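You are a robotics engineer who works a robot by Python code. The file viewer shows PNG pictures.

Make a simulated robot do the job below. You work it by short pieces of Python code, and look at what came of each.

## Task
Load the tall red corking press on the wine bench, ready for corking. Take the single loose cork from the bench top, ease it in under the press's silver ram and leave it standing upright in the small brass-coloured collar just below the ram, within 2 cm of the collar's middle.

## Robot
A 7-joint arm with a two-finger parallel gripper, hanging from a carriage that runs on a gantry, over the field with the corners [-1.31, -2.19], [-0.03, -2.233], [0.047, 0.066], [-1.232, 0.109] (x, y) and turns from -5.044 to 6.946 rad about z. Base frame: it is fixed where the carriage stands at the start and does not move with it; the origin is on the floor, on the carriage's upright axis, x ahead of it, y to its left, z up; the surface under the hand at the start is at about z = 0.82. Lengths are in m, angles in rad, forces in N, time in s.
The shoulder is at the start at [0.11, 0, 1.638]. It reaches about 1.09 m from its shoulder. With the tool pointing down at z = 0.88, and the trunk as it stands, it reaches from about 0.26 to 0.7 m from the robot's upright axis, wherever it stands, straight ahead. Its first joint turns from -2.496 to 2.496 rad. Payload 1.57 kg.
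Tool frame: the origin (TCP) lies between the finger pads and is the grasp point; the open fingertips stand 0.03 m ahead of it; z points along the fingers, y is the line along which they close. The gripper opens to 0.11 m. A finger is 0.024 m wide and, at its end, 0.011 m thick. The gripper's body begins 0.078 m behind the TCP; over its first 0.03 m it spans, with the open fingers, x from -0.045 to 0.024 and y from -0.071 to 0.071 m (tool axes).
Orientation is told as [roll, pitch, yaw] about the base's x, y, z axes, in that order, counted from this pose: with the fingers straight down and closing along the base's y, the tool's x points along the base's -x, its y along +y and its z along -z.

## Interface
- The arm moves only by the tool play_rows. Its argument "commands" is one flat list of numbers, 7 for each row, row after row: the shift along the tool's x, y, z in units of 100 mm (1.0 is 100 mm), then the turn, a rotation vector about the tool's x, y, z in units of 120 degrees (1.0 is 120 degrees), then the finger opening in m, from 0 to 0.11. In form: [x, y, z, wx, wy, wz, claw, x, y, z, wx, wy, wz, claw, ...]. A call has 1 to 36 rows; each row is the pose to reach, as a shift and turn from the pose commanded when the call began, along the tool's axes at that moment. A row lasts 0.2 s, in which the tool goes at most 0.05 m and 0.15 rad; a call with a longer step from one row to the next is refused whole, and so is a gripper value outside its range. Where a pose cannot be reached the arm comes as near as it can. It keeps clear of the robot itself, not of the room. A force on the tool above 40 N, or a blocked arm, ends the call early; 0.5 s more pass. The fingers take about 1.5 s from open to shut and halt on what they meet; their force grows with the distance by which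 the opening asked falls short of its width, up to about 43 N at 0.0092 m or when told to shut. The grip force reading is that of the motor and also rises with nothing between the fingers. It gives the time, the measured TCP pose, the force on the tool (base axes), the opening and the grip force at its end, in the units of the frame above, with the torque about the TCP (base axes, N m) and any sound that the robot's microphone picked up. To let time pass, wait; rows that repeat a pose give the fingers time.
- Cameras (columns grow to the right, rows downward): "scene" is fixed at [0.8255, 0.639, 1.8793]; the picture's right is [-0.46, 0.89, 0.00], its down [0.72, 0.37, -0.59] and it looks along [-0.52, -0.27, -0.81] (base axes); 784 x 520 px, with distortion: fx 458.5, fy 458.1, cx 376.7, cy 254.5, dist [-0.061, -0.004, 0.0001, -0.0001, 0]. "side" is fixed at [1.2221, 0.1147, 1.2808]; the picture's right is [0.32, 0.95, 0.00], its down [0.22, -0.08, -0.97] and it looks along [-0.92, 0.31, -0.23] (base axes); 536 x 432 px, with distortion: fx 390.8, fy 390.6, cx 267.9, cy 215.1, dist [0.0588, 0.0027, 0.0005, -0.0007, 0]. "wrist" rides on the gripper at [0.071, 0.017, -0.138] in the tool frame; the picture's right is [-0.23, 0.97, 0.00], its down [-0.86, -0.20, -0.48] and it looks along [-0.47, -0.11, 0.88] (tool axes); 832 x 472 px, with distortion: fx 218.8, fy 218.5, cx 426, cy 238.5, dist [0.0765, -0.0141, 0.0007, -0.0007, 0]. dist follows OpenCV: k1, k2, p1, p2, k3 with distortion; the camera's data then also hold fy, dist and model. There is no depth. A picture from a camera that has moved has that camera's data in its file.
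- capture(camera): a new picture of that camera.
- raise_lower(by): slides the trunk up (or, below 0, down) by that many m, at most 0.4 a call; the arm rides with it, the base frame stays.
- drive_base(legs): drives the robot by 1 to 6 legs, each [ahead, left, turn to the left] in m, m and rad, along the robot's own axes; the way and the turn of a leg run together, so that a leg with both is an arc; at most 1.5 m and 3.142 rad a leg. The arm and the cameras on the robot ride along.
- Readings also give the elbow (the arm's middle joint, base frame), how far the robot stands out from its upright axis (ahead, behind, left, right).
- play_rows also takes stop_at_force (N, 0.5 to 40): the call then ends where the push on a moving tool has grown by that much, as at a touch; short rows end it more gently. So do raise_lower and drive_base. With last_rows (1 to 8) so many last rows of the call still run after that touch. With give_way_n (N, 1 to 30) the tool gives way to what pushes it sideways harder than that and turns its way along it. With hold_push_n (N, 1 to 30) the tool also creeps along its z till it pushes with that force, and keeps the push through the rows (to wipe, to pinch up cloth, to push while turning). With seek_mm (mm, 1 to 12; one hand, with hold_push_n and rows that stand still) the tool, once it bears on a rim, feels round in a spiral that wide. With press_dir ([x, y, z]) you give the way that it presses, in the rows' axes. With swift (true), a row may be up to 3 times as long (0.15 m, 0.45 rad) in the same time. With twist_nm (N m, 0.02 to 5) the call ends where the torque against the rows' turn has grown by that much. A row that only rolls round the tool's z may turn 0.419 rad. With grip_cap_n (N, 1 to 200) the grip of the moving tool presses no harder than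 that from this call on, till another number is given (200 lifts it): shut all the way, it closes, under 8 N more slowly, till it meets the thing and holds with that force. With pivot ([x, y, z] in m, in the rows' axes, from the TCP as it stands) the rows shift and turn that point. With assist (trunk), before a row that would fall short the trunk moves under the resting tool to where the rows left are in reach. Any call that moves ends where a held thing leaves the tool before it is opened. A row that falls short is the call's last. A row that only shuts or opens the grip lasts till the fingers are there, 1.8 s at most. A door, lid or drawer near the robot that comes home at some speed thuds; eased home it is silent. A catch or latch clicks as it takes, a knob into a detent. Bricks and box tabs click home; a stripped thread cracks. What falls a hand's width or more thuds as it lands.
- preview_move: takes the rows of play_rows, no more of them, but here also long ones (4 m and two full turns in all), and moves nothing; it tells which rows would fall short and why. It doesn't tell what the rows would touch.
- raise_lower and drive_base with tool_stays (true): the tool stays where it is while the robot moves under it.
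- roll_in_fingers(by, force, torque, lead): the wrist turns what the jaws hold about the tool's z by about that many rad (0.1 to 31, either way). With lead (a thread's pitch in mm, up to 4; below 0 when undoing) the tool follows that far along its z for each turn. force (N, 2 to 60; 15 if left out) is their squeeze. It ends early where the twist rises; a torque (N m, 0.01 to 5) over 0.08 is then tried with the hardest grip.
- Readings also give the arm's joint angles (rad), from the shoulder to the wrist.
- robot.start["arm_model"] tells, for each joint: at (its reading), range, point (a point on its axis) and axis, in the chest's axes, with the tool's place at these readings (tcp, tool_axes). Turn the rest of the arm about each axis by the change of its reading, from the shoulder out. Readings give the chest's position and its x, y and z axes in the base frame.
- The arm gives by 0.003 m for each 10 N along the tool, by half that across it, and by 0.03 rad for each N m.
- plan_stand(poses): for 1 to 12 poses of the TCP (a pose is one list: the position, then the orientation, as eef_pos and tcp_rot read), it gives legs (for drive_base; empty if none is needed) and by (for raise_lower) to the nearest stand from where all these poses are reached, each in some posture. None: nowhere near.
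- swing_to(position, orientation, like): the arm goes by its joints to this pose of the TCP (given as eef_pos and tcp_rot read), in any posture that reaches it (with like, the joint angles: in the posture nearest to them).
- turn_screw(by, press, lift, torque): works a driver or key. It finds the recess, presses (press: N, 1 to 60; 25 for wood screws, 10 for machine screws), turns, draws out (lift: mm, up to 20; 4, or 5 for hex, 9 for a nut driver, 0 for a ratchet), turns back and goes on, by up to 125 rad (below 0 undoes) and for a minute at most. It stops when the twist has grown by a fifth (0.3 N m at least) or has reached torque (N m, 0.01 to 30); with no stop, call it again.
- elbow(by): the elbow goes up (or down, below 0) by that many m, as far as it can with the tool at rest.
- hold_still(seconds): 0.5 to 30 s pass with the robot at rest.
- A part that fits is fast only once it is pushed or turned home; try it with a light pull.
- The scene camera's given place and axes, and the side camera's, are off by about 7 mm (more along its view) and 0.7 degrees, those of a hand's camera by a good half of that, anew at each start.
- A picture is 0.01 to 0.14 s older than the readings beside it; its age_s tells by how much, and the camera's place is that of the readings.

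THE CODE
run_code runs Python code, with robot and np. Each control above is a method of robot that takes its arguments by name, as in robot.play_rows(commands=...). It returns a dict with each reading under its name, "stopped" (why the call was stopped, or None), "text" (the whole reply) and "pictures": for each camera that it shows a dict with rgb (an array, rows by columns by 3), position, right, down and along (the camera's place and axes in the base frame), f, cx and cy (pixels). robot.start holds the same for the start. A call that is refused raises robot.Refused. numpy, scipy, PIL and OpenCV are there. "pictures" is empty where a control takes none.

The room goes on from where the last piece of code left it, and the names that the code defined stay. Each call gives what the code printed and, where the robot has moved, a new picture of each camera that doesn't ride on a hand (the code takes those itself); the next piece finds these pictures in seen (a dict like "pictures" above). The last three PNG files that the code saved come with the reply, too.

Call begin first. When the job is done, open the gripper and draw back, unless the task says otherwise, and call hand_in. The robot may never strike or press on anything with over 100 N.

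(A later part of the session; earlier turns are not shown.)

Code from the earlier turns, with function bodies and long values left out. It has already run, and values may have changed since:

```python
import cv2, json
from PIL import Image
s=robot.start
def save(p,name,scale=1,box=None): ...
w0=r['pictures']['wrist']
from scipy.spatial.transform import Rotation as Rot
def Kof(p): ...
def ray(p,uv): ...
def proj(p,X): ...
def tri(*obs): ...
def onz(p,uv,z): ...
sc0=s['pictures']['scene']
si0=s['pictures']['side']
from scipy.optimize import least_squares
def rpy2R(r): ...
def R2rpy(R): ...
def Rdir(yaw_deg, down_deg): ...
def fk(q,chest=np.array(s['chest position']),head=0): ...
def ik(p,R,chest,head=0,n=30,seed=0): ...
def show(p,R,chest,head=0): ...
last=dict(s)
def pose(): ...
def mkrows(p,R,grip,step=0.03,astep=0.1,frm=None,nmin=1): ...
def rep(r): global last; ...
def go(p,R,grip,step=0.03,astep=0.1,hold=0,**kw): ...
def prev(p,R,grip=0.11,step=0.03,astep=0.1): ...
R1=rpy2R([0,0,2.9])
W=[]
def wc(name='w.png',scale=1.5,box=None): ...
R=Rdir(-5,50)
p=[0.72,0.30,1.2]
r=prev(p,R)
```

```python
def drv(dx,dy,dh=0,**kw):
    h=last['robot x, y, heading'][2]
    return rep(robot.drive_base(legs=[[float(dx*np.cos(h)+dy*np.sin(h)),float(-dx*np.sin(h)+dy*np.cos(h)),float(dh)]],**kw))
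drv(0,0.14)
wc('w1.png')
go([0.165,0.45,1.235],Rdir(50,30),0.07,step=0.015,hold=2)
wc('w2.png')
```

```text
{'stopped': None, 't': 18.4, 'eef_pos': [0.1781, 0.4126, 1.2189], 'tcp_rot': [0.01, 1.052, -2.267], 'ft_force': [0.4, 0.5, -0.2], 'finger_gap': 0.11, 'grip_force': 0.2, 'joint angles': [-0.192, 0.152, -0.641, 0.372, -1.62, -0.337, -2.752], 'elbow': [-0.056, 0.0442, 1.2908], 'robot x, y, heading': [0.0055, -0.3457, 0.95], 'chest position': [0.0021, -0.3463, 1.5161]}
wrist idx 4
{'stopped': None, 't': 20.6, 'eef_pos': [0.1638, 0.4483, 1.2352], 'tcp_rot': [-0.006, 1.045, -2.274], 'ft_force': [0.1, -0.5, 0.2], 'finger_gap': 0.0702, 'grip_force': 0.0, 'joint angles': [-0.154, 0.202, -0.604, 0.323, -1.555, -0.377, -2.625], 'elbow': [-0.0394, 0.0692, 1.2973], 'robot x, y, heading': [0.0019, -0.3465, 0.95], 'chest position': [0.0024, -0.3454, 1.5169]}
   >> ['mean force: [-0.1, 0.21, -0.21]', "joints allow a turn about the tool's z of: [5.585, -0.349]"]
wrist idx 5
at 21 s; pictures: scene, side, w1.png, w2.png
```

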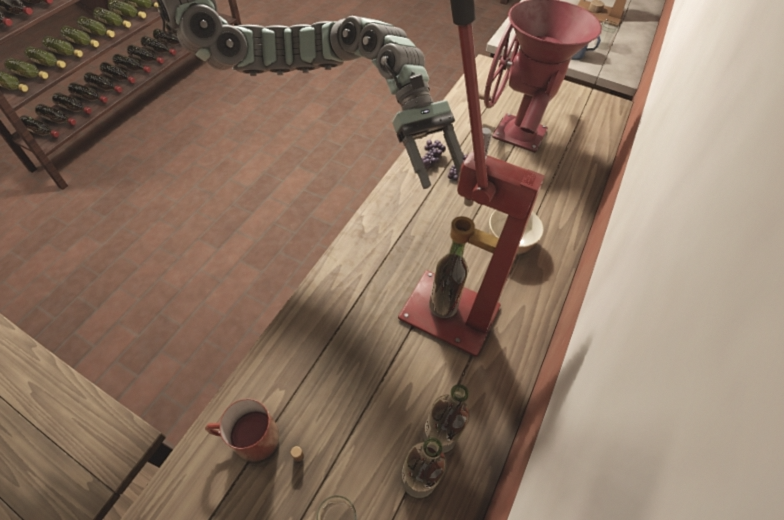

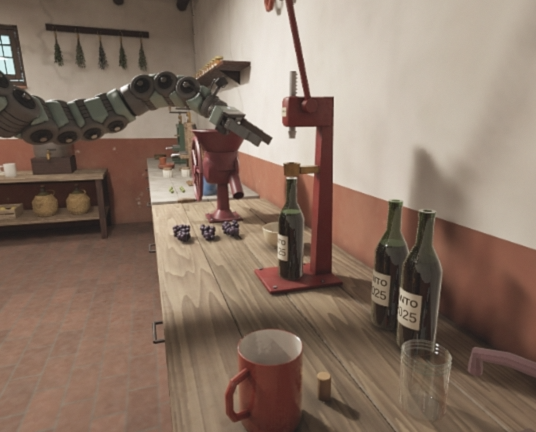

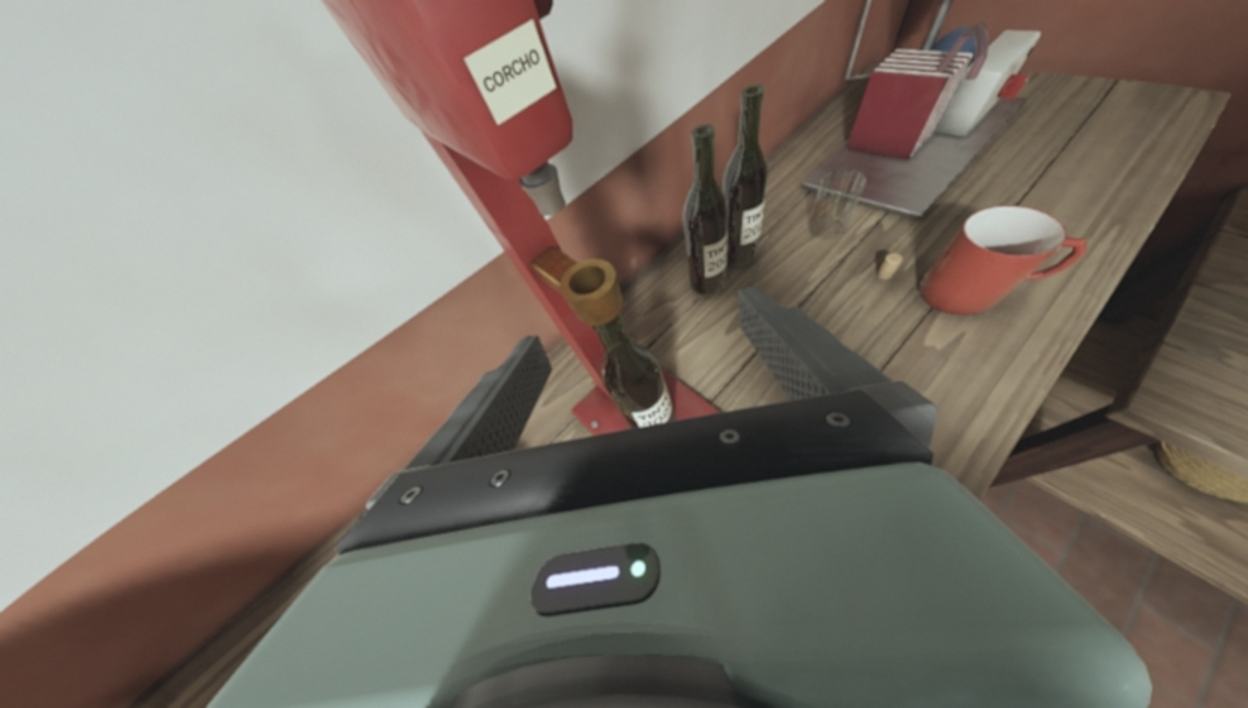

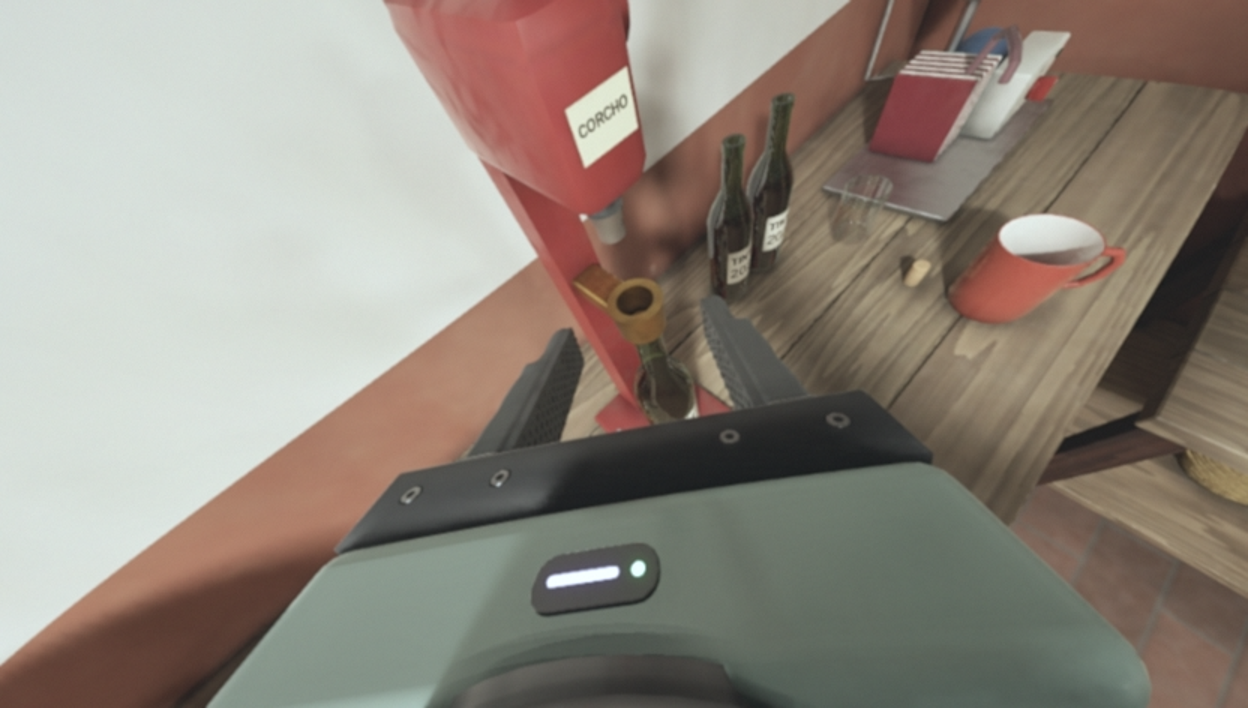

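```python
go([0.205,0.495,1.222],Rdir(50,30),0.07,step=0.008,hold=2,stop_at_force=6)
p=wc('w2.png')
for i,nm in [(6,'a.png'),(5,'b.png')]:
    u,v=proj(W[i],[0.2275,0.5231,1.1718])[0];b=(int(u)-50,int(v)-50,int(u)+50,int(v)+50);print(i,b)
    save(W[i],nm,9,b)
```

```text
{'stopped': None, 't': 23.7, 'eef_pos': [0.2032, 0.4956, 1.2227], 'tcp_rot': [-0.006, 1.045, -2.274], 'ft_force': [0.8, 0.0, -0.1], 'finger_gap': 0.0702, 'grip_force': 0.2, 'joint angles': [-0.03, 0.262, -0.534, 0.25, -1.368, -0.379, -2.478], 'elbow': [0.0222, 0.1077, 1.2982], 'robot x, y, heading': [0.0019, -0.3465, 0.95], 'chest position': [0.0024, -0.3454, 1.5169]}
   >> ['mean force: [-0.09, 0.53, -0.13]', "joints allow a turn about the tool's z of: [5.585, -0.524]"]
wrist idx 6
6 (382, 181, 482, 281)
5 (378, 144, 478, 244)
at 24 s; pictures: scene, side, w2.png, a.png, b.png
```

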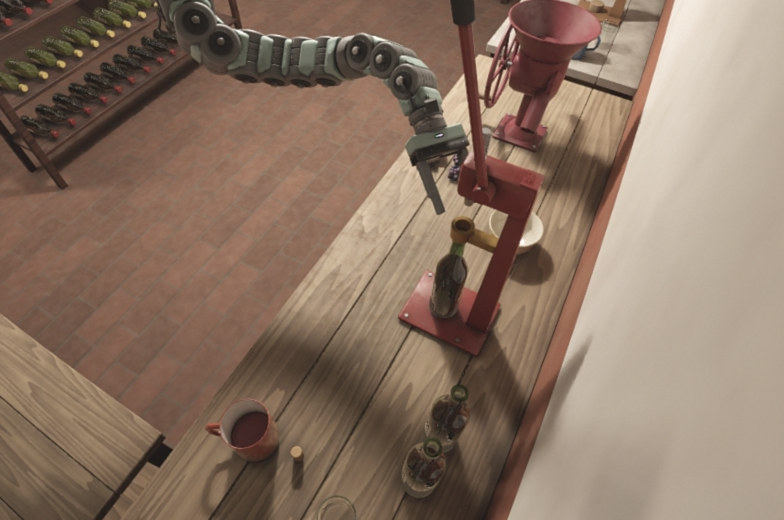

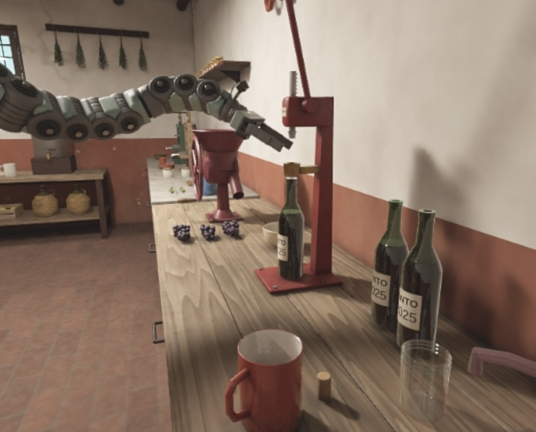

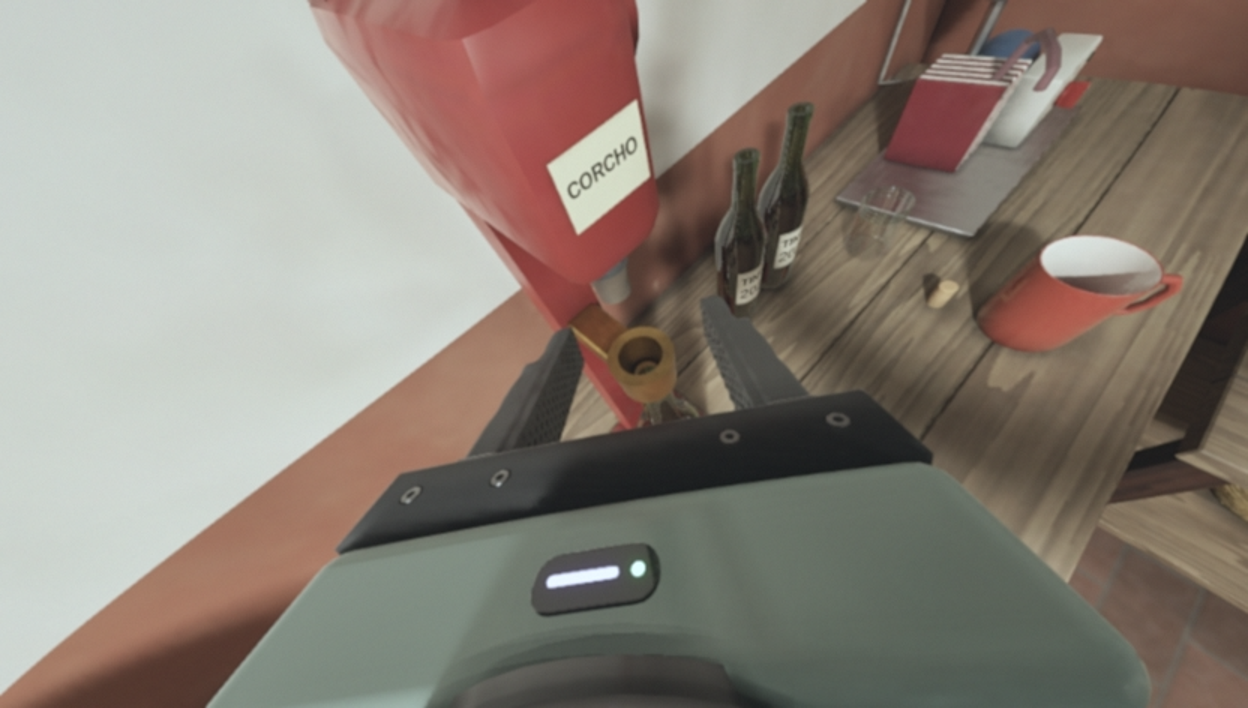

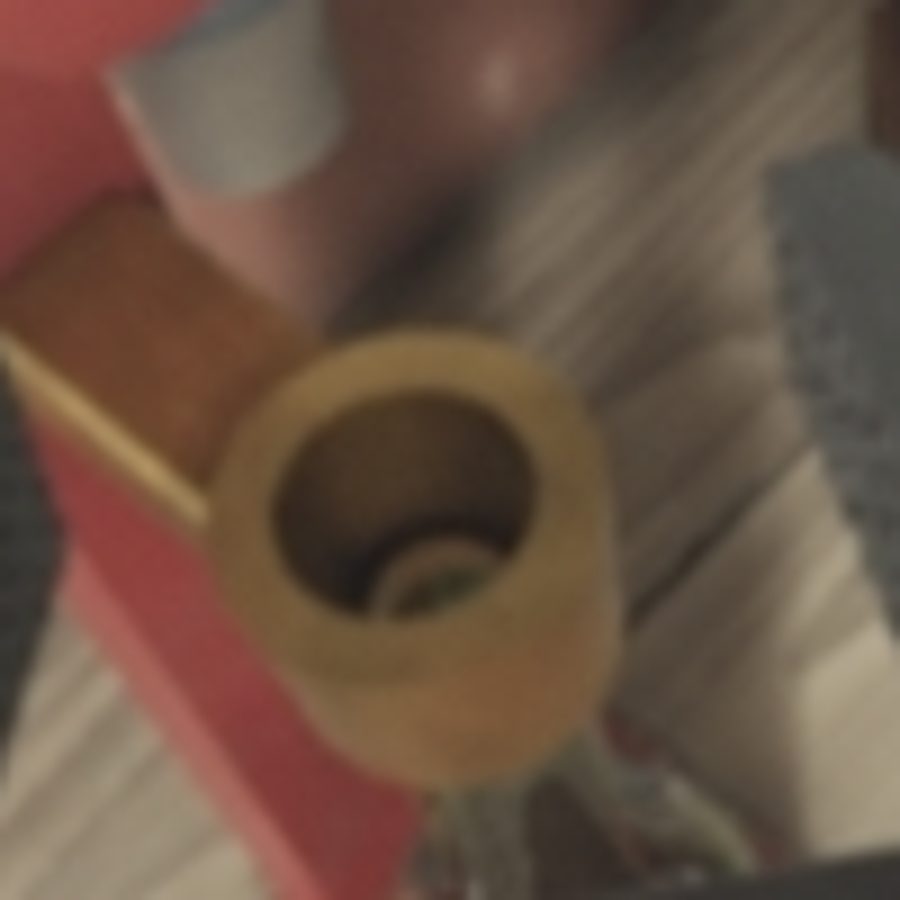

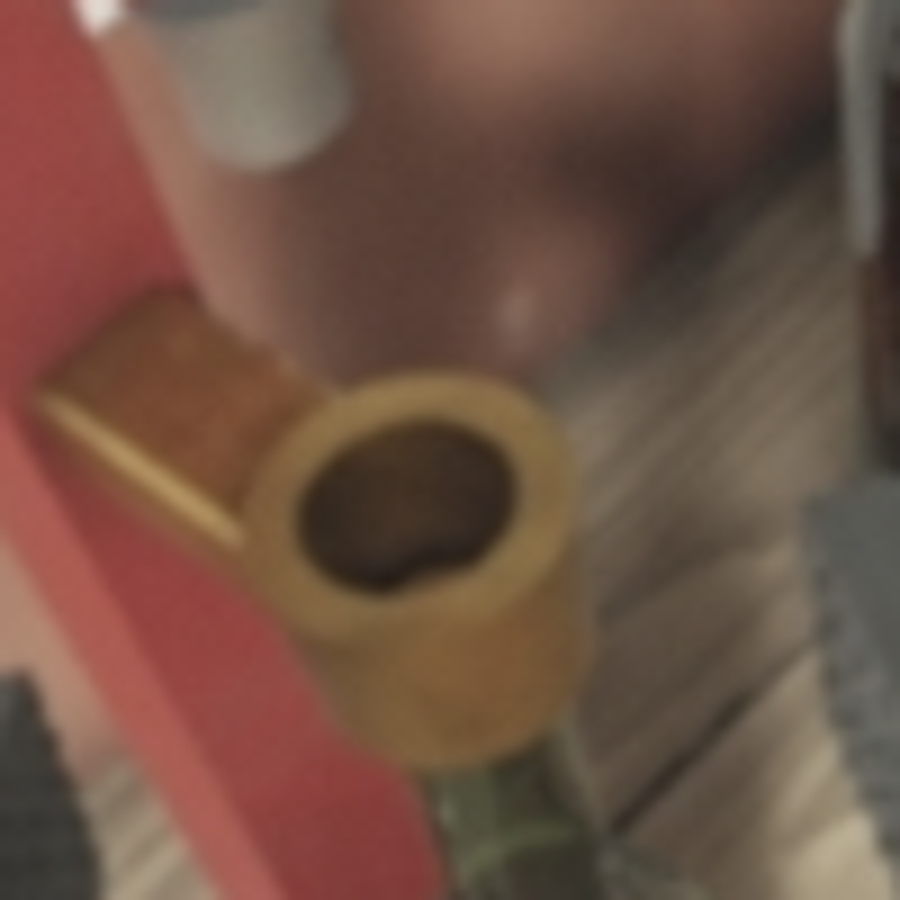

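```python
from scipy.ndimage import map_coordinates, gaussian_filter
def edgepts(p,c,rmin,rmax,sign,n=36,ch=None):
    im=p['rgb'].astype(float);g=gaussian_filter(im[...,0]+im[...,1] if ch is None else im@np.array(ch),0.6)
    out=[]
    for a in np.linspace(0,2*np.pi,n,endpoint=False):
        rr=np.arange(rmin,rmax,0.1);x=c[0]+rr*np.cos(a);y=c[1]+rr*np.sin(a)
        v=map_coordinates(g,[y,x],order=3);d=np.gradient(v)*sign;k=np.argmax(d);out.append((x[k],y[k]))
    return np.array(out)
cs={3:(501/1.5,221/1.5,3.5,11.5),4:(588/1.5,279/1.5,6,14.5),5:(378+407/9-.5,144+505/9-.5,7,15),6:(382+405/9-.5,181+505/9-.5,10,17.5)}
E={}
tiles=[]
for i,(u,v,a,b) in cs.items():
    E[i]=edgepts(W[i],(u,v),a,b,1)
    x0,y0=int(u)-30,int(v)-30
    t=cv2.resize(W[i]['rgb'][y0:y0+60,x0:x0+60],None,fx=7,fy=7,interpolation=cv2.INTER_CUBIC)
    for x,y in E[i]: cv2.circle(t,(int((x-x0+.5)*7),int((y-y0+.5)*7)),2,(0,255,0),-1)
    tiles.append(t)
save(np.hstack(tiles),'a.png')
def circ_res(p,pts,c,r):
    X=np.array([ (lambda o,d:o+d*(c[2]-o[2])/d[2])(*ray(p,uv)) for uv in pts])
    return np.linalg.norm(X[:,:2]-c[:2],axis=1)-r
f=least_squares(lambda x:np.concatenate([circ_res(W[i],E[i],x[:3],x[3]) for i in E])*1000,[.2275,.523,1.172,.015],loss='soft_l1',f_scale=.5,x_scale=.001)
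print(f.x*1000,np.std(f.fun))
for i in E:
    g=least_squares(lambda x:circ_res(W[i],E[i],np.r_[x[:2],f.x[2]],x[2])*1000,[.2275,.523,.015],loss='soft_l1',f_scale=.5,x_scale=.001);print(i,g.x*1000)
save(W[6],'b.png',5,(340,170,560,300))
```

```text
[ 224.155  531.215 1160.46    15.758] 1.0242616409537189
3 [226.375 530.993  15.607]
4 [224.504 530.47   15.604]
5 [223.409 532.481  15.466]
6 [223.497 531.153  15.707]
at 24 s; pictures: a.png, b.png
```

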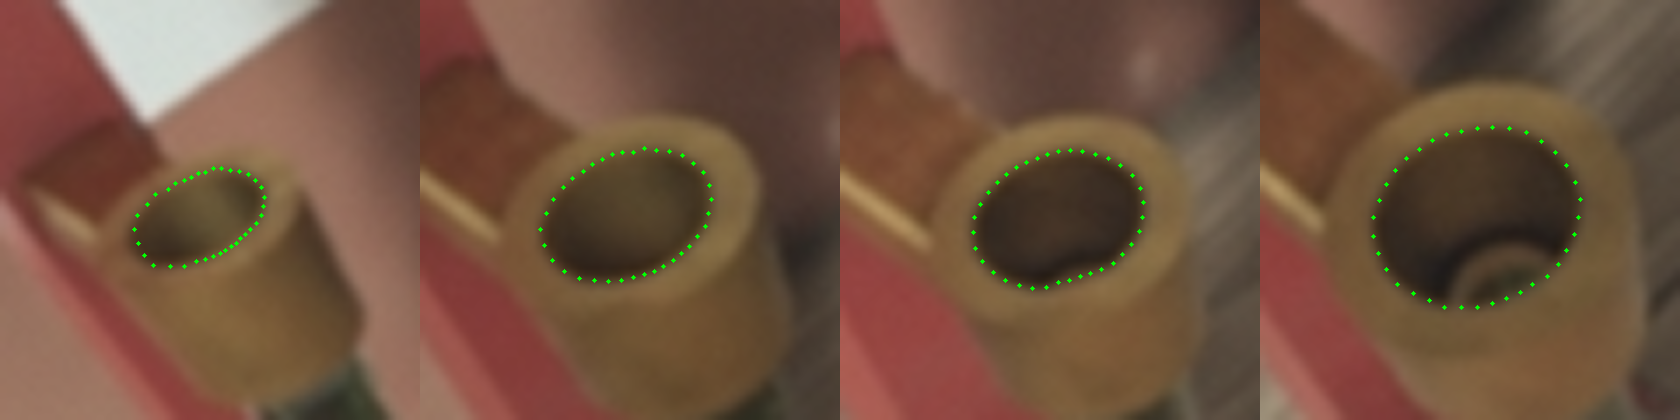

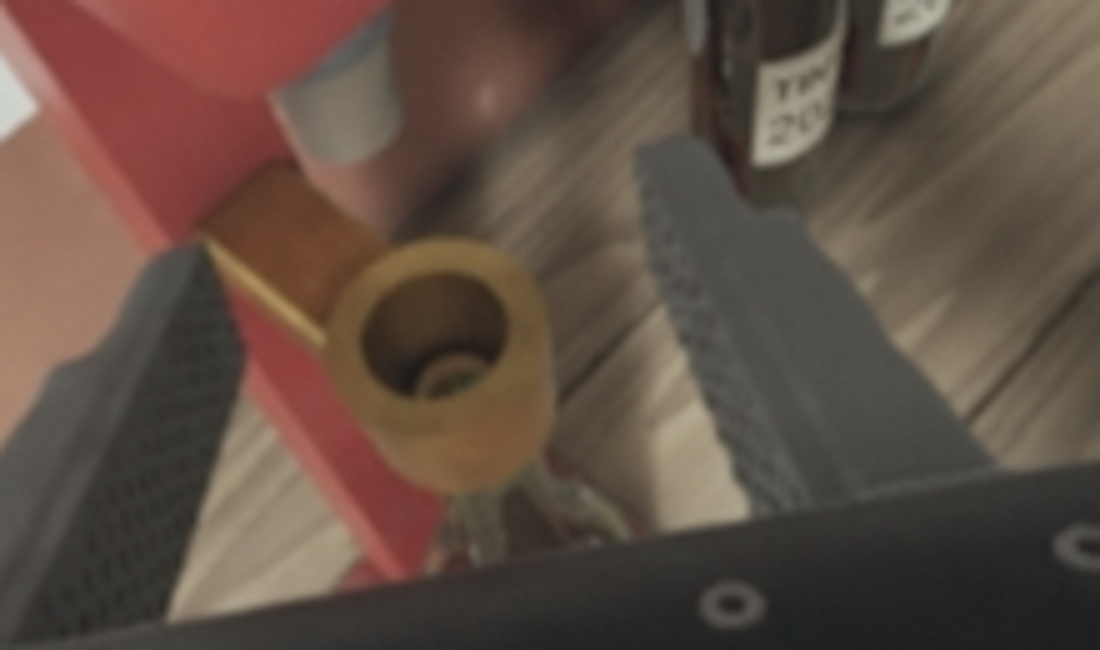

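```python
S6={k:dict(v) for k,v in seen.items()};S6['tcp']=pose()
def tips(tcp,gap,th=0.011):
    p,R=tcp
    return np.array([p+R@np.array([x,sy*(gap/2+t),0.03]) for sy in(-1,1) for t in (0,th) for x in (.012,-.012)])
def zoom(p,c,h,sc,pts=None,col=(0,255,0),hy=None):
    hy=hy or h
    x0,y0=int(c[0])-h,int(c[1])-hy
    im=np.array(Image.fromarray(p['rgb']).crop((x0,y0,x0+2*h,y0+2*hy)))
    t=cv2.resize(im,None,fx=sc,fy=sc,interpolation=cv2.INTER_CUBIC)
    if pts is not None:
        for x,y in pts: cv2.circle(t,(int(round((x-x0+.5)*sc-.5)),int(round((y-y0+.5)*sc-.5))),2,col,-1)
    print('zoom origin',x0,y0,'scale',sc)
    return t
T=tips(S6['tcp'],0.0702)
for k,nm in [('side','a.png'),('scene','b.png')]:
    uv=proj(S6[k],T);print(uv)
    save(zoom(S6[k],uv.mean(0)+[0,8],40,12,uv),nm)
uv=proj(W[6],T);print(uv)
save(zoom(W[6],uv.mean(0),70,9,uv,hy=45),'c.png')
```

```text
[[294.102 144.807]
 [289.894 152.22 ]
 [295.273 144.584]
 [291.092 151.933]
 [286.102 146.328]
 [281.71  154.178]
 [284.758 146.583]
 [280.337 154.507]]
zoom origin 247 117 scale 12
[[481.065 202.364]
 [476.138 205.239]
 [485.938 200.758]
 [480.905 203.664]
 [449.207 212.868]
 [444.996 215.534]
 [444.095 214.554]
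 [440.003 217.185]]
zoom origin 422 177 scale 12
[[380.302 215.691]
 [389.377 240.609]
 [367.491 218.5  ]
 [377.298 243.14 ]
 [465.484 196.593]
 [469.62  223.75 ]
 [479.643 193.348]
 [482.922 220.947]]
zoom origin 356 174 scale 9
at 24 s; pictures: a.png, b.png, c.png
```

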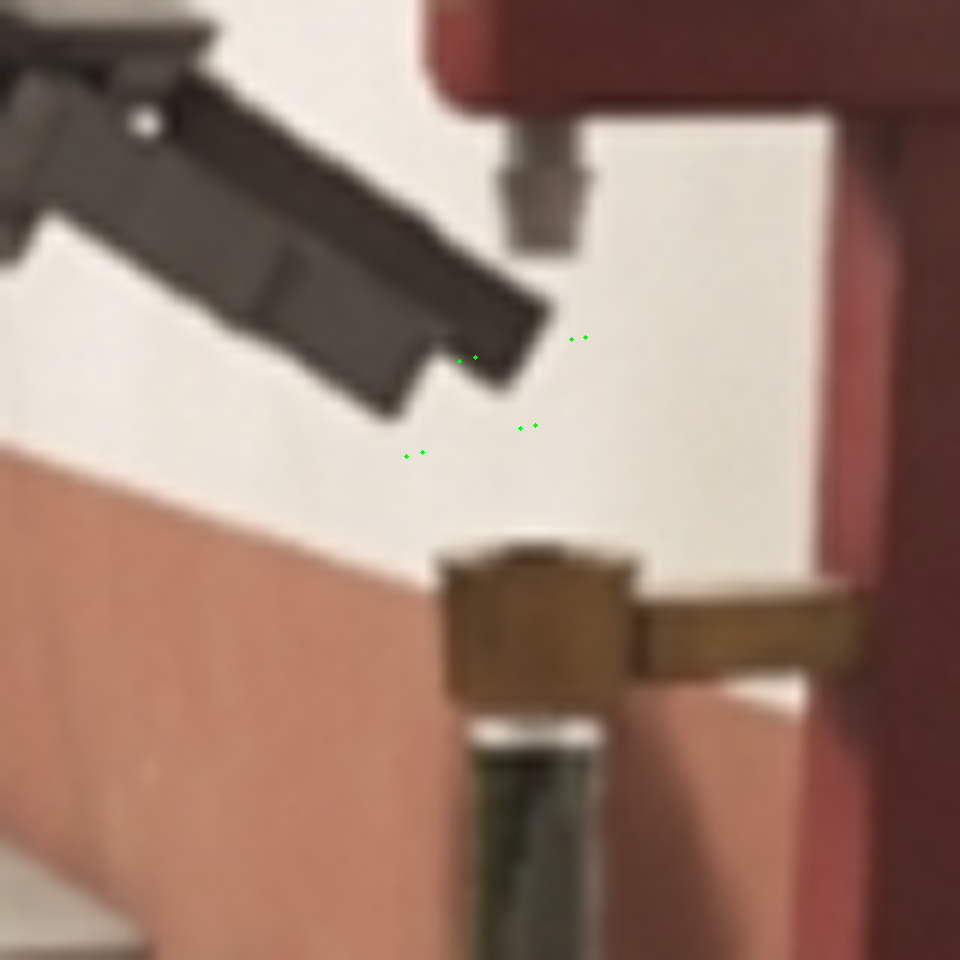

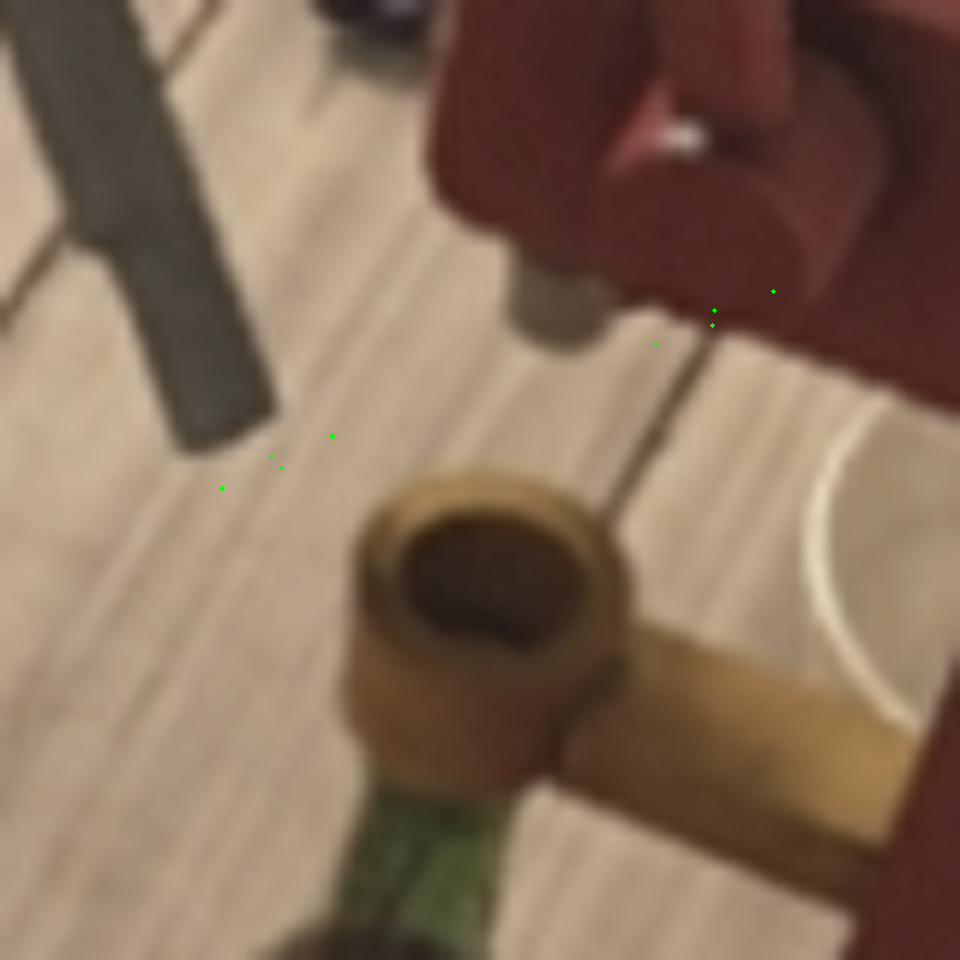

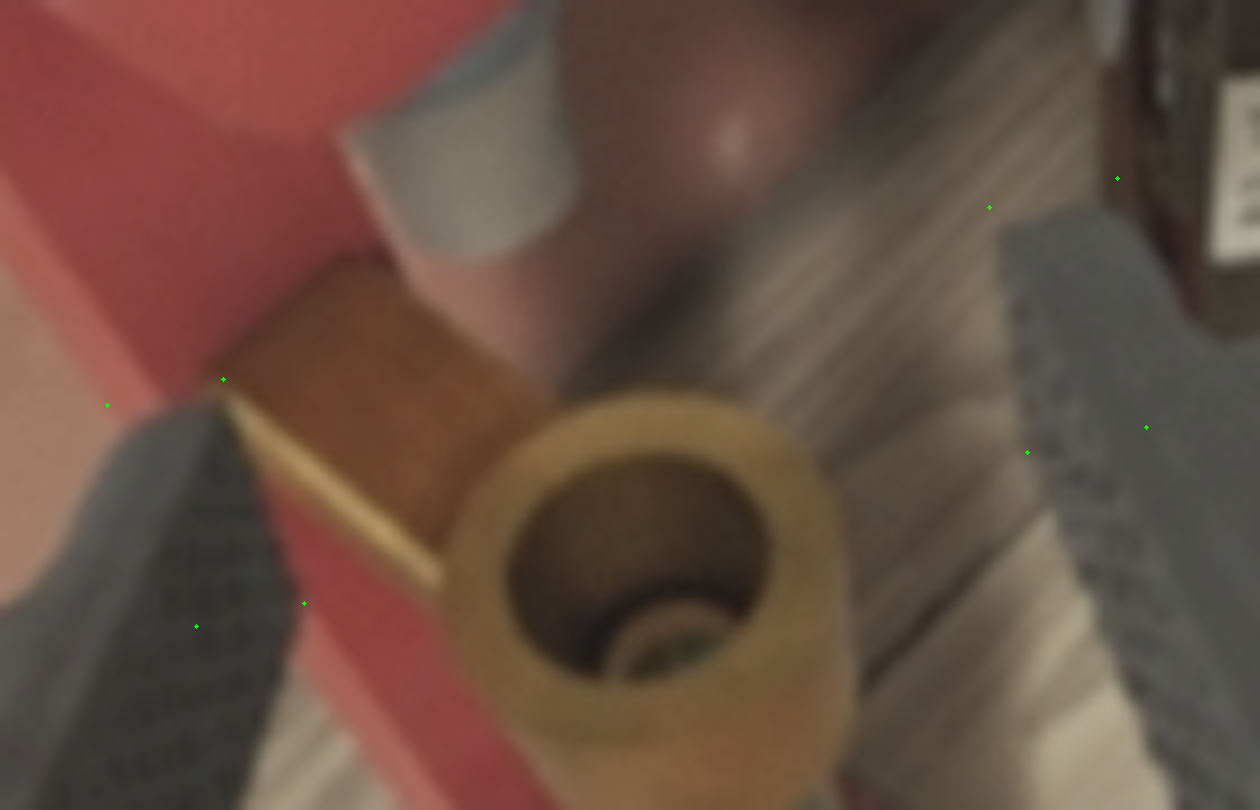

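```python
go([0.165,0.44,1.235],Rdir(50,30),0.07,step=0.015)
def Z(o,sc,X,Y): return (o[0]+(X+.5)/sc-.5,o[1]+(Y+.5)/sc-.5)
def corr(p,kind,x):
    q=dict(p);A=np.array([p['right'],p['down'],p['along']]).T
    Rr=Rot.from_rotvec(x[3:]).as_matrix()
    q['position']=np.array(p['position'])+A@x[:3];A2=A@Rr
    q['right'],q['down'],q['along']=A2.T
    return q
def cen(p,c,h=7):
    # centroid of bright cork top
    x0,y0=int(round(c[0]))-h,int(round(c[1]))-h
    im=p['rgb'][y0:y0+2*h+1,x0:x0+2*h+1].astype(float);g=im[...,0]*2-im[...,2]
    m=g>(g.max()*.6+np.median(g)*.4);yy,xx=np.nonzero(m);return (x0+xx.mean(),y0+yy.mean())
OBS=[] # kind,pic,point(name or array),uv,weight
for idx,xy in [(2,(555,305))]: OBS.append(('side',S6['side'],T[idx],Z((247,117),12,*xy),1))
OBS.append(('side',S6['side'],(T[1]+T[3])/2,Z((247,117),12,503,394),1))
OBS.append(('side',S6['side'],(T[5]+T[7])/2,Z((247,117),12,392,424),1))
OBS.append(('scene',S6['scene'],T[4],Z((422,177),12,279,411),1))
OBS.append(('scene',S6['scene'],T[7],Z((422,177),12,183,460),1))
for idx,xy in [(0,(222,397)),(1,(304,607)),(4,(996,230))]: OBS.append(('wrist',W[6],T[idx],Z((356,174),9,*xy),.7))
OBS.append(('side',S6['side'],'collar',Z((247,117),12,540,556),1))
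OBS.append(('scene',S6['scene'],'collar',Z((422,177),12,494,578),1))
for i in E:
    g=least_squares(lambda x:circ_res(W[i],E[i],np.r_[x[:2],1.162],x[2])*1000,[.2275,.523,.015],loss='soft_l1',f_scale=.3,x_scale=.001)
    OBS.append(('wrist',W[i],'collar',tuple(proj(W[i],np.r_[g.x[:2],1.162])[0]),1.5))
OBS+= [('scene',sc0,'cork',Z((190,380),6,638,431),1),('side',si0,'cork',Z((210,310),5,568,329),1),('wrist',W[0],'cork',Z((370,110),6,446,217),1.5),('wrist',W[1],'cork',Z((0,0),1.5,618,245),1),
 ('wrist',W[3],'cork',Z((0,0),1.5,814,231),.5),('wrist',W[4],'cork',Z((0,0),1.5,895,257),.5),('wrist',W[6],'cork',Z((0,0),1.5,949,286),.5)]
OBS+= [('scene',sc0,'mug',Z((190,380),6,327,265),.6),('side',si0,'mug',Z((210,310),5,300,181),.6),('wrist',W[0],'mug',Z((370,110),6,213,337),.6),('wrist',W[1],'mug',Z((0,0),1.5,670,211),.6),('wrist',W[2],'mug',Z((0,0),1.5,680,391),.3),
 ('wrist',W[3],'mug',Z((0,0),1.5,895,201),.5),('wrist',W[6],'mug',Z((0,0),1.5,1100,264),.4)]
T0=tips(W[0]['tcp'],0.11)
OBS.append(('side',si0,(T0[0]+T0[1]*0)/1,None,0)) if False else None
PN={'collar':[.225,.53,1.163],'cork':[.707,.391,.865],'mug':[.718,.292,.947]}
def BA():
    global CAL,PTS
    names=list(PN)
    def f(x):
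        c={'wrist':x[:6],'scene':x[6:12],'side':x[12:18]};r=[]
        for k,p,X,uv,w in OBS:
            if isinstance(X,str): j=names.index(X);X=x[18+3*j:21+3*j]
            r+=list((proj(corr(p,k,c[k]),X)[0]-uv)*w/0.5)
        r+=list(x[:3]/.003)+list(x[3:6]/.005)
        for j in(6,12): r+=list(x[j:j+3]/[.005,.005,.01])+list(x[j+3:j+6]/.009)
        return np.array(r)
    g=least_squares(f,np.r_[np.zeros(18),np.concatenate([PN[n] for n in names])],x_scale=.001,loss='soft_l1',f_scale=2)
    x=g.x;CAL={'wrist':x[:6],'scene':x[6:12],'side':x[12:18]};PTS={n:x[18+3*j:21+3*j] for j,n in enumerate(names)}
    sd=np.sqrt(np.diag(np.linalg.inv(g.jac.T@g.jac)))
    for k in CAL: print(k,CAL[k]*1000)
    for j,n in enumerate(names): print(n,PTS[n]*1000,sd[18+3*j:21+3*j]*1000)
    print([(o[0],o[2] if isinstance(o[2],str) else 'tip',np.round(g.fun[2*i:2*i+2]*.5/o[4],1).tolist()) for i,o in enumerate(OBS)])
BA()
```

```text
{'stopped': None, 't': 25.2, 'eef_pos': [0.1669, 0.439, 1.2338], 'tcp_rot': [0.004, 1.051, -2.261], 'ft_force': [0.2, 0.4, 0.1], 'finger_gap': 0.0702, 'grip_force': 0.1, 'joint angles': [-0.166, 0.19, -0.614, 0.337, -1.569, -0.367, -2.672], 'elbow': [-0.0439, 0.0616, 1.2917], 'robot x, y, heading': [0.0019, -0.3465, 0.95], 'chest position': [0.0024, -0.3454, 1.5169]}
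   >> ["joints allow a turn about the tool's z of: [5.585, -0.349]"]
wrist [ 0.702 -1.322 -2.636 -0.758 -3.057 -7.998]
scene [ 2.727  1.664  6.736 -1.894  5.526  4.918]
side [ 0.88   0.4    6.787 -5.066  4.379  2.774]
collar [ 223.733  530.615 1163.336] [0.474 0.654 0.773]
cork [703.284 392.443 864.346] [0.772 0.642 2.233]
mug [717.347 293.34  947.117] [1.013 0.851 2.038]
[('side', 'tip', [0.4, -0.1]), ('side', 'tip', [-0.0, 0.1]), ('side', 'tip', [-0.3, -0.2]), ('scene', 'tip', [0.8, -0.3]), ('scene', 'tip', [-0.5, 0.0]), ('wrist', 'tip', [0.8, -0.6]), ('wrist', 'tip', [0.4, 0.6]), ('wrist', 'tip', [-1.2, -0.1]), ('side', 'collar', [-0.1, 0.2]), ('scene', 'collar', [-0.2, 0.4]), ('wrist', 'collar', [-0.5, 0.2]), ('wrist', 'collar', [-0.4, -0.2]), ('wrist', 'collar', [1.2, 0.2]), ('wrist', 'collar', [-0.0, -0.2]), ('scene', 'cork', [0.1, -0.2]), ('side', 'cork', [-0.0, -0.1]), ('wrist', 'cork', [0.2, -0.1]), ('wrist', 'cork', [0.2, -0.9]), ('wrist', 'cork', [-1.0, 0.3]), ('wrist', 'cork', [-0.7, 0.3]), ('wrist', 'cork', [1.0, -0.3]), ('scene', 'mug', [-0.1, 0.4]), ('side', 'mug', [0.1, 0.0]), ('wrist', 'mug', [-0.5, 1.2]), ('wrist', 'mug', [0.7, 0.5]), ('wrist', 'mug', [-0.9, 2.1]), ('wrist', 'mug', [-0.8, 0.3]), ('wrist', 'mug', [0.2, -0.3])]
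at 25 s; pictures: scene, side
```

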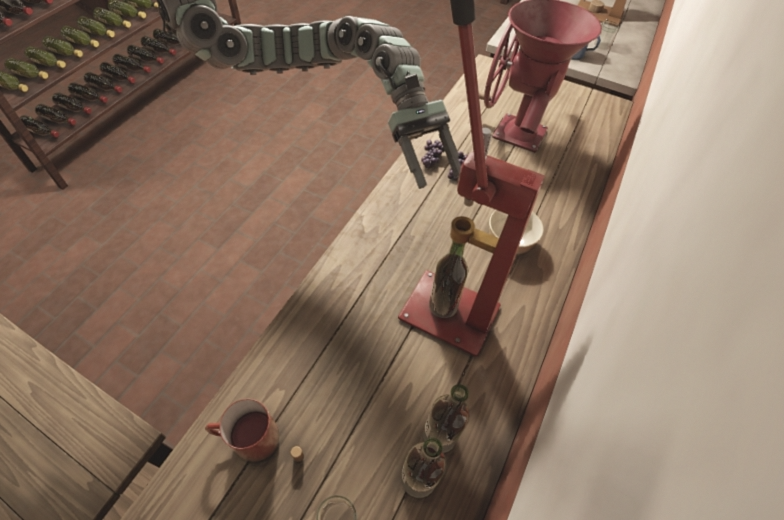

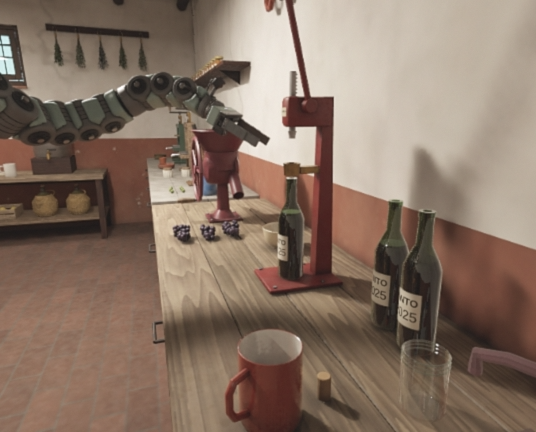

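```python
drv(0,-0.16)
drv(0,0,-0.95)
x,y,h=last['robot x, y, heading']
drv(0.0-x,0.0-y)
rep(robot.raise_lower(by=-0.15))
wc('w1.png')
R=Rdir(0,30)
prev([0.62,0.392,0.96],R,0.05)
prev([0.686,0.392,0.866],R,0.05)
```

```text
{'stopped': None, 't': 26.7, 'eef_pos': [0.1738, 0.2786, 1.2343], 'tcp_rot': [0.007, 1.049, -2.267], 'ft_force': [-0.4, 0.5, 0.9], 'finger_gap': 0.0702, 'grip_force': 0.0, 'joint angles': [-0.166, 0.19, -0.613, 0.337, -1.569, -0.368, -2.669], 'elbow': [-0.0358, -0.0958, 1.2938], 'robot x, y, heading': [0.0027, -0.5043, 0.941], 'chest position': [0.0041, -0.5067, 1.5166]}
{'stopped': None, 't': 29.4, 'eef_pos': [0.7419, -0.1898, 1.2346], 'tcp_rot': [0.007, 1.049, 3.063], 'ft_force': [0.1, -0.8, 0.4], 'finger_gap': 0.0702, 'grip_force': 0.1, 'joint angles': [-0.166, 0.19, -0.613, 0.337, -1.569, -0.368, -2.67], 'elbow': [0.3099, -0.236, 1.2962], 'robot x, y, heading': [0.0011, -0.506, -0.013], 'chest position': [0.0041, -0.5064, 1.5166]}
{'stopped': None, 't': 32.5, 'eef_pos': [0.7374, 0.3301, 1.2339], 'tcp_rot': [0.007, 1.05, 3.067], 'ft_force': [1.0, -1.0, 0.6], 'finger_gap': 0.0702, 'grip_force': 0.2, 'joint angles': [-0.166, 0.19, -0.611, 0.337, -1.571, -0.368, -2.667], 'elbow': [0.3069, 0.2813, 1.2939], 'robot x, y, heading': [0.0002, 0.0122, -0.007], 'chest position': [0.0012, 0.0117, 1.5162]}
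{'stopped': None, 't': 34.9, 'eef_pos': [0.7357, 0.3304, 1.0843], 'tcp_rot': [0.007, 1.05, 3.067], 'ft_force': [-0.5, 0.9, 0.5], 'finger_gap': 0.0702, 'grip_force': 0.1, 'joint angles': [-0.159, 0.188, -0.616, 0.335, -1.578, -0.367, -2.663], 'elbow': [0.3038, 0.2804, 1.1477], 'robot x, y, heading': [0.0002, 0.0126, -0.007], 'chest position': [0.0005, 0.0115, 1.3677]}
wrist idx 7
every row is in reach
every row is in reach
at 35 s; pictures: scene, side, w1.png
```

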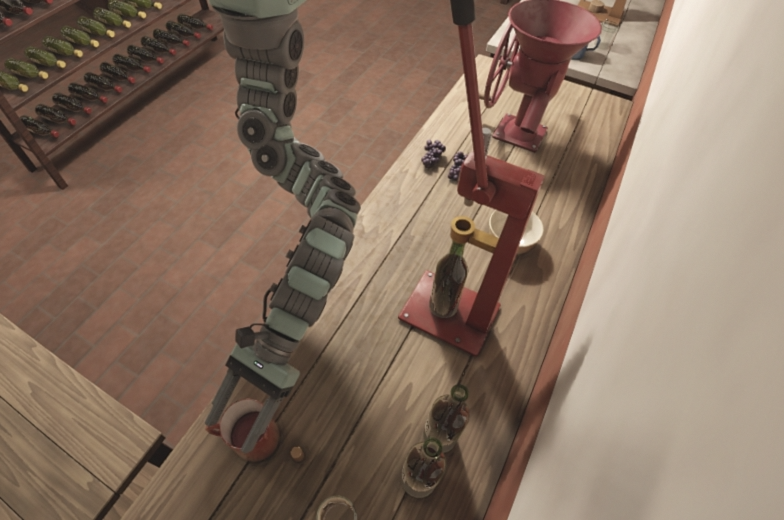

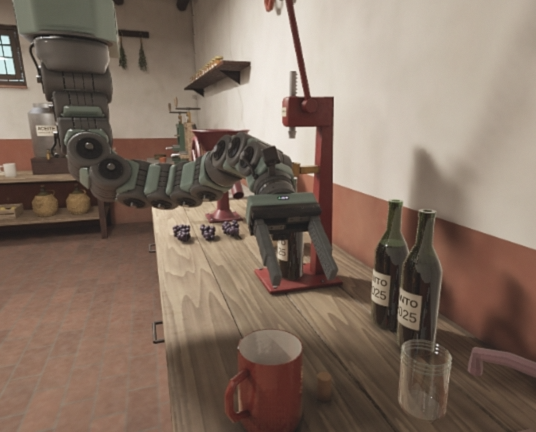

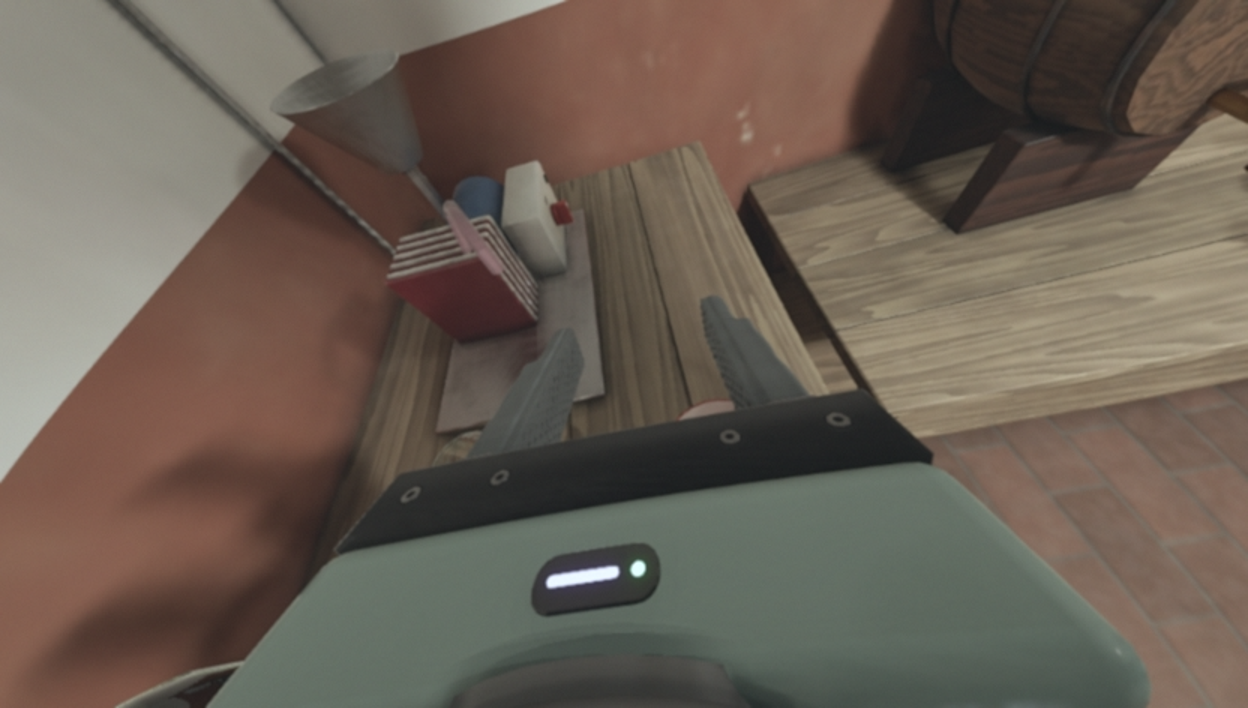

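```python
Rg=Rdir(-3,30)
go([0.68,0.393,1.03],Rg,0.05,step=0.02)
go([0.655,0.395,0.95],Rg,0.05,step=0.015,hold=2)
wc('w1.png')
```

```text
{'stopped': None, 't': 36.4, 'eef_pos': [0.6805, 0.3924, 1.0316], 'tcp_rot': [0.005, 1.05, 3.097], 'ft_force': [0.4, 0.0, -0.7], 'finger_gap': 0.0499, 'grip_force': 0.1, 'joint angles': [-0.344, 0.178, -0.571, 0.333, -1.634, -0.374, -2.508], 'elbow': [0.2602, 0.3062, 1.1032], 'robot x, y, heading': [0.0002, 0.0127, -0.007], 'chest position': [0.0005, 0.0111, 1.3484]}
   >> ["joints allow a turn about the tool's z of: [5.411, -0.524]"]
{'stopped': None, 't': 38.0, 'eef_pos': [0.6524, 0.3951, 0.9479], 'tcp_rot': [-0.011, 1.045, 3.081], 'ft_force': [0.7, 0.6, 0.3], 'finger_gap': 0.0499, 'grip_force': 0.1, 'joint angles': [-0.405, 0.136, -0.522, 0.333, -1.637, -0.342, -2.377], 'elbow': [0.2359, 0.2986, 1.0469], 'robot x, y, heading': [0.0003, 0.0126, -0.007], 'chest position': [0.0001, 0.0119, 1.338]}
   >> ['mean force: [0.07, 0.03, -0.17]', "joints allow a turn about the tool's z of: [5.411, -0.698]"]
wrist idx 8
at 38 s; pictures: scene, side, w1.png
```

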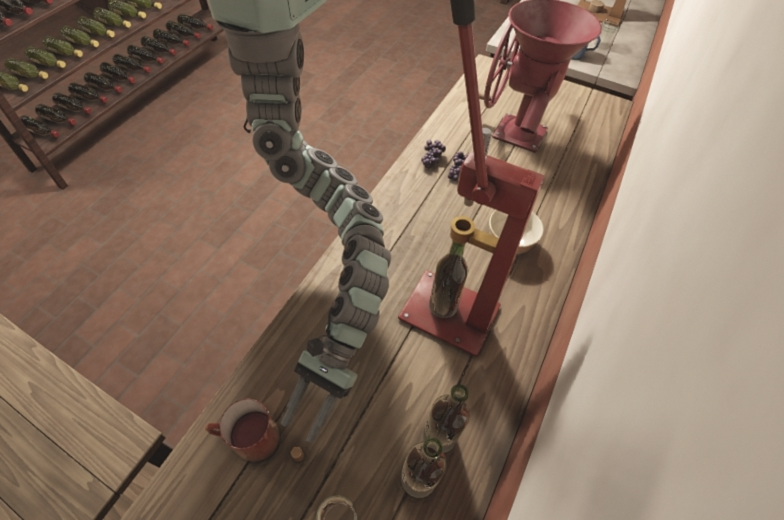

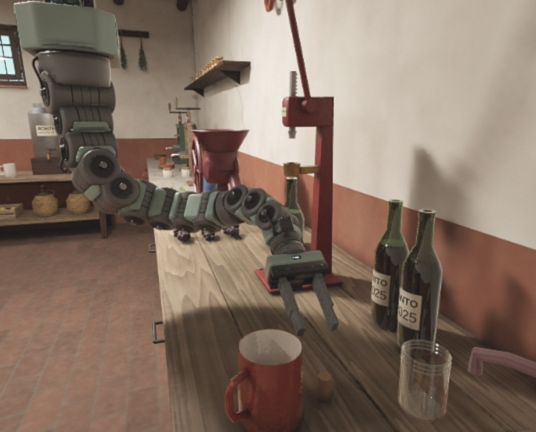

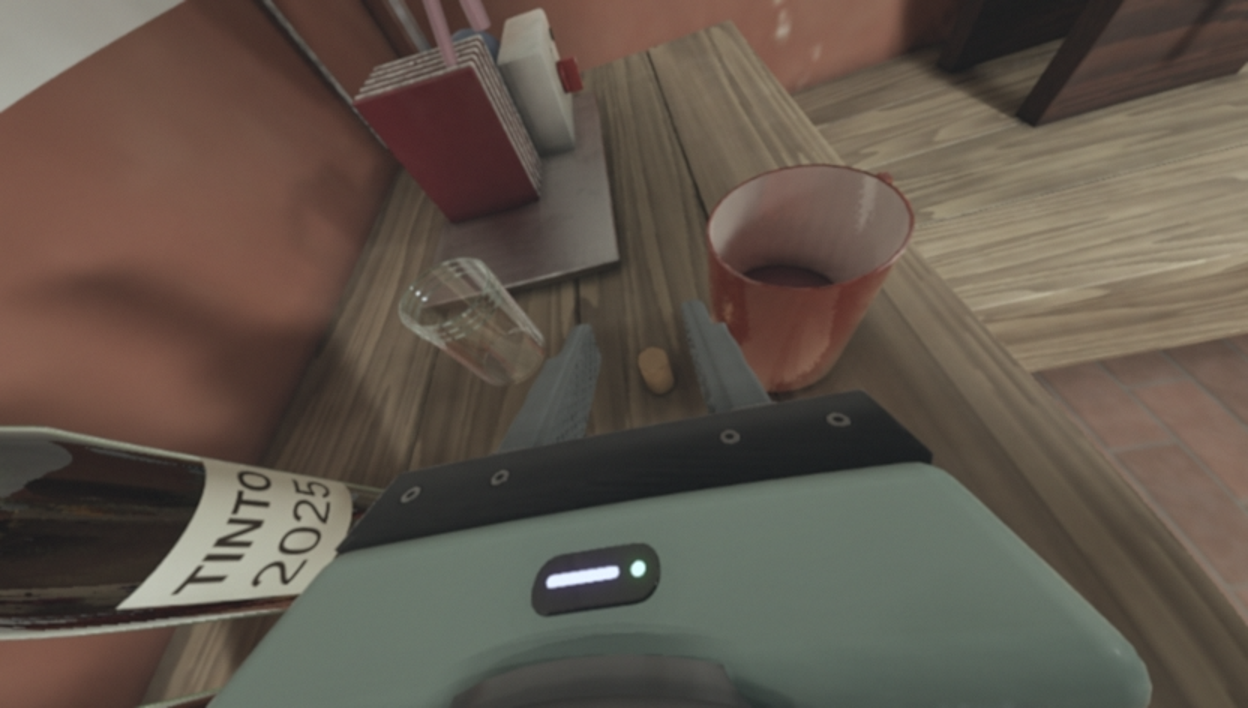

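```python
go([0.648,0.395,0.882],Rg,0.046,step=0.008,hold=2,stop_at_force=6)
p=wc('w1.png')
def C(p,k): return corr(p,k,CAL[k])
def circ(c,r,n=24): 
    a=np.linspace(0,2*np.pi,n,endpoint=False);return np.array(c)+np.c_[r*np.cos(a),r*np.sin(a),0*a]
ck=PTS['cork']
pts=np.vstack([circ(ck,.012),circ(ck-[0,0,.044],.012)])
def bright(t,g=1.6): return np.clip(t.astype(float)*g,0,255).astype(np.uint8)
tl=[]
for i in (8,9):
    uv=proj(C(W[i],'wrist'),pts);tl.append(bright(zoom(W[i],uv.mean(0),35,9,uv),1.8))
save(np.hstack(tl),'a.png')
uv=proj(C(si0,'side'),pts);t1=zoom(si0,uv.mean(0),25,12,uv)
uv=proj(C(sc0,'scene'),pts);t2=zoom(sc0,uv.mean(0),25,12,uv)
save(np.hstack([t1,t2]),'b.png')
```

```text
{'stopped': None, 't': 41.2, 'eef_pos': [0.652, 0.3956, 0.8814], 'tcp_rot': [0.006, 1.05, 3.095], 'ft_force': [0.6, -0.8, -0.6], 'finger_gap': 0.046, 'grip_force': 0.0, 'joint angles': [-0.412, 0.129, -0.443, 0.298, -1.606, -0.326, -2.19], 'elbow': [0.2382, 0.2842, 1.0062], 'robot x, y, heading': [0.0002, 0.0127, -0.007], 'chest position': [-0.0, 0.0119, 1.338]}
   >> ['mean force: [-0.24, 0.12, -0.12]', "joints allow a turn about the tool's z of: [5.236, -0.873]"]
wrist idx 9
zoom origin 402 211 scale 9
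zoom origin 393 178 scale 9
zoom origin 297 362 scale 12
zoom origin 272 428 scale 12
at 41 s; pictures: scene, side, w1.png, a.png, b.png
```

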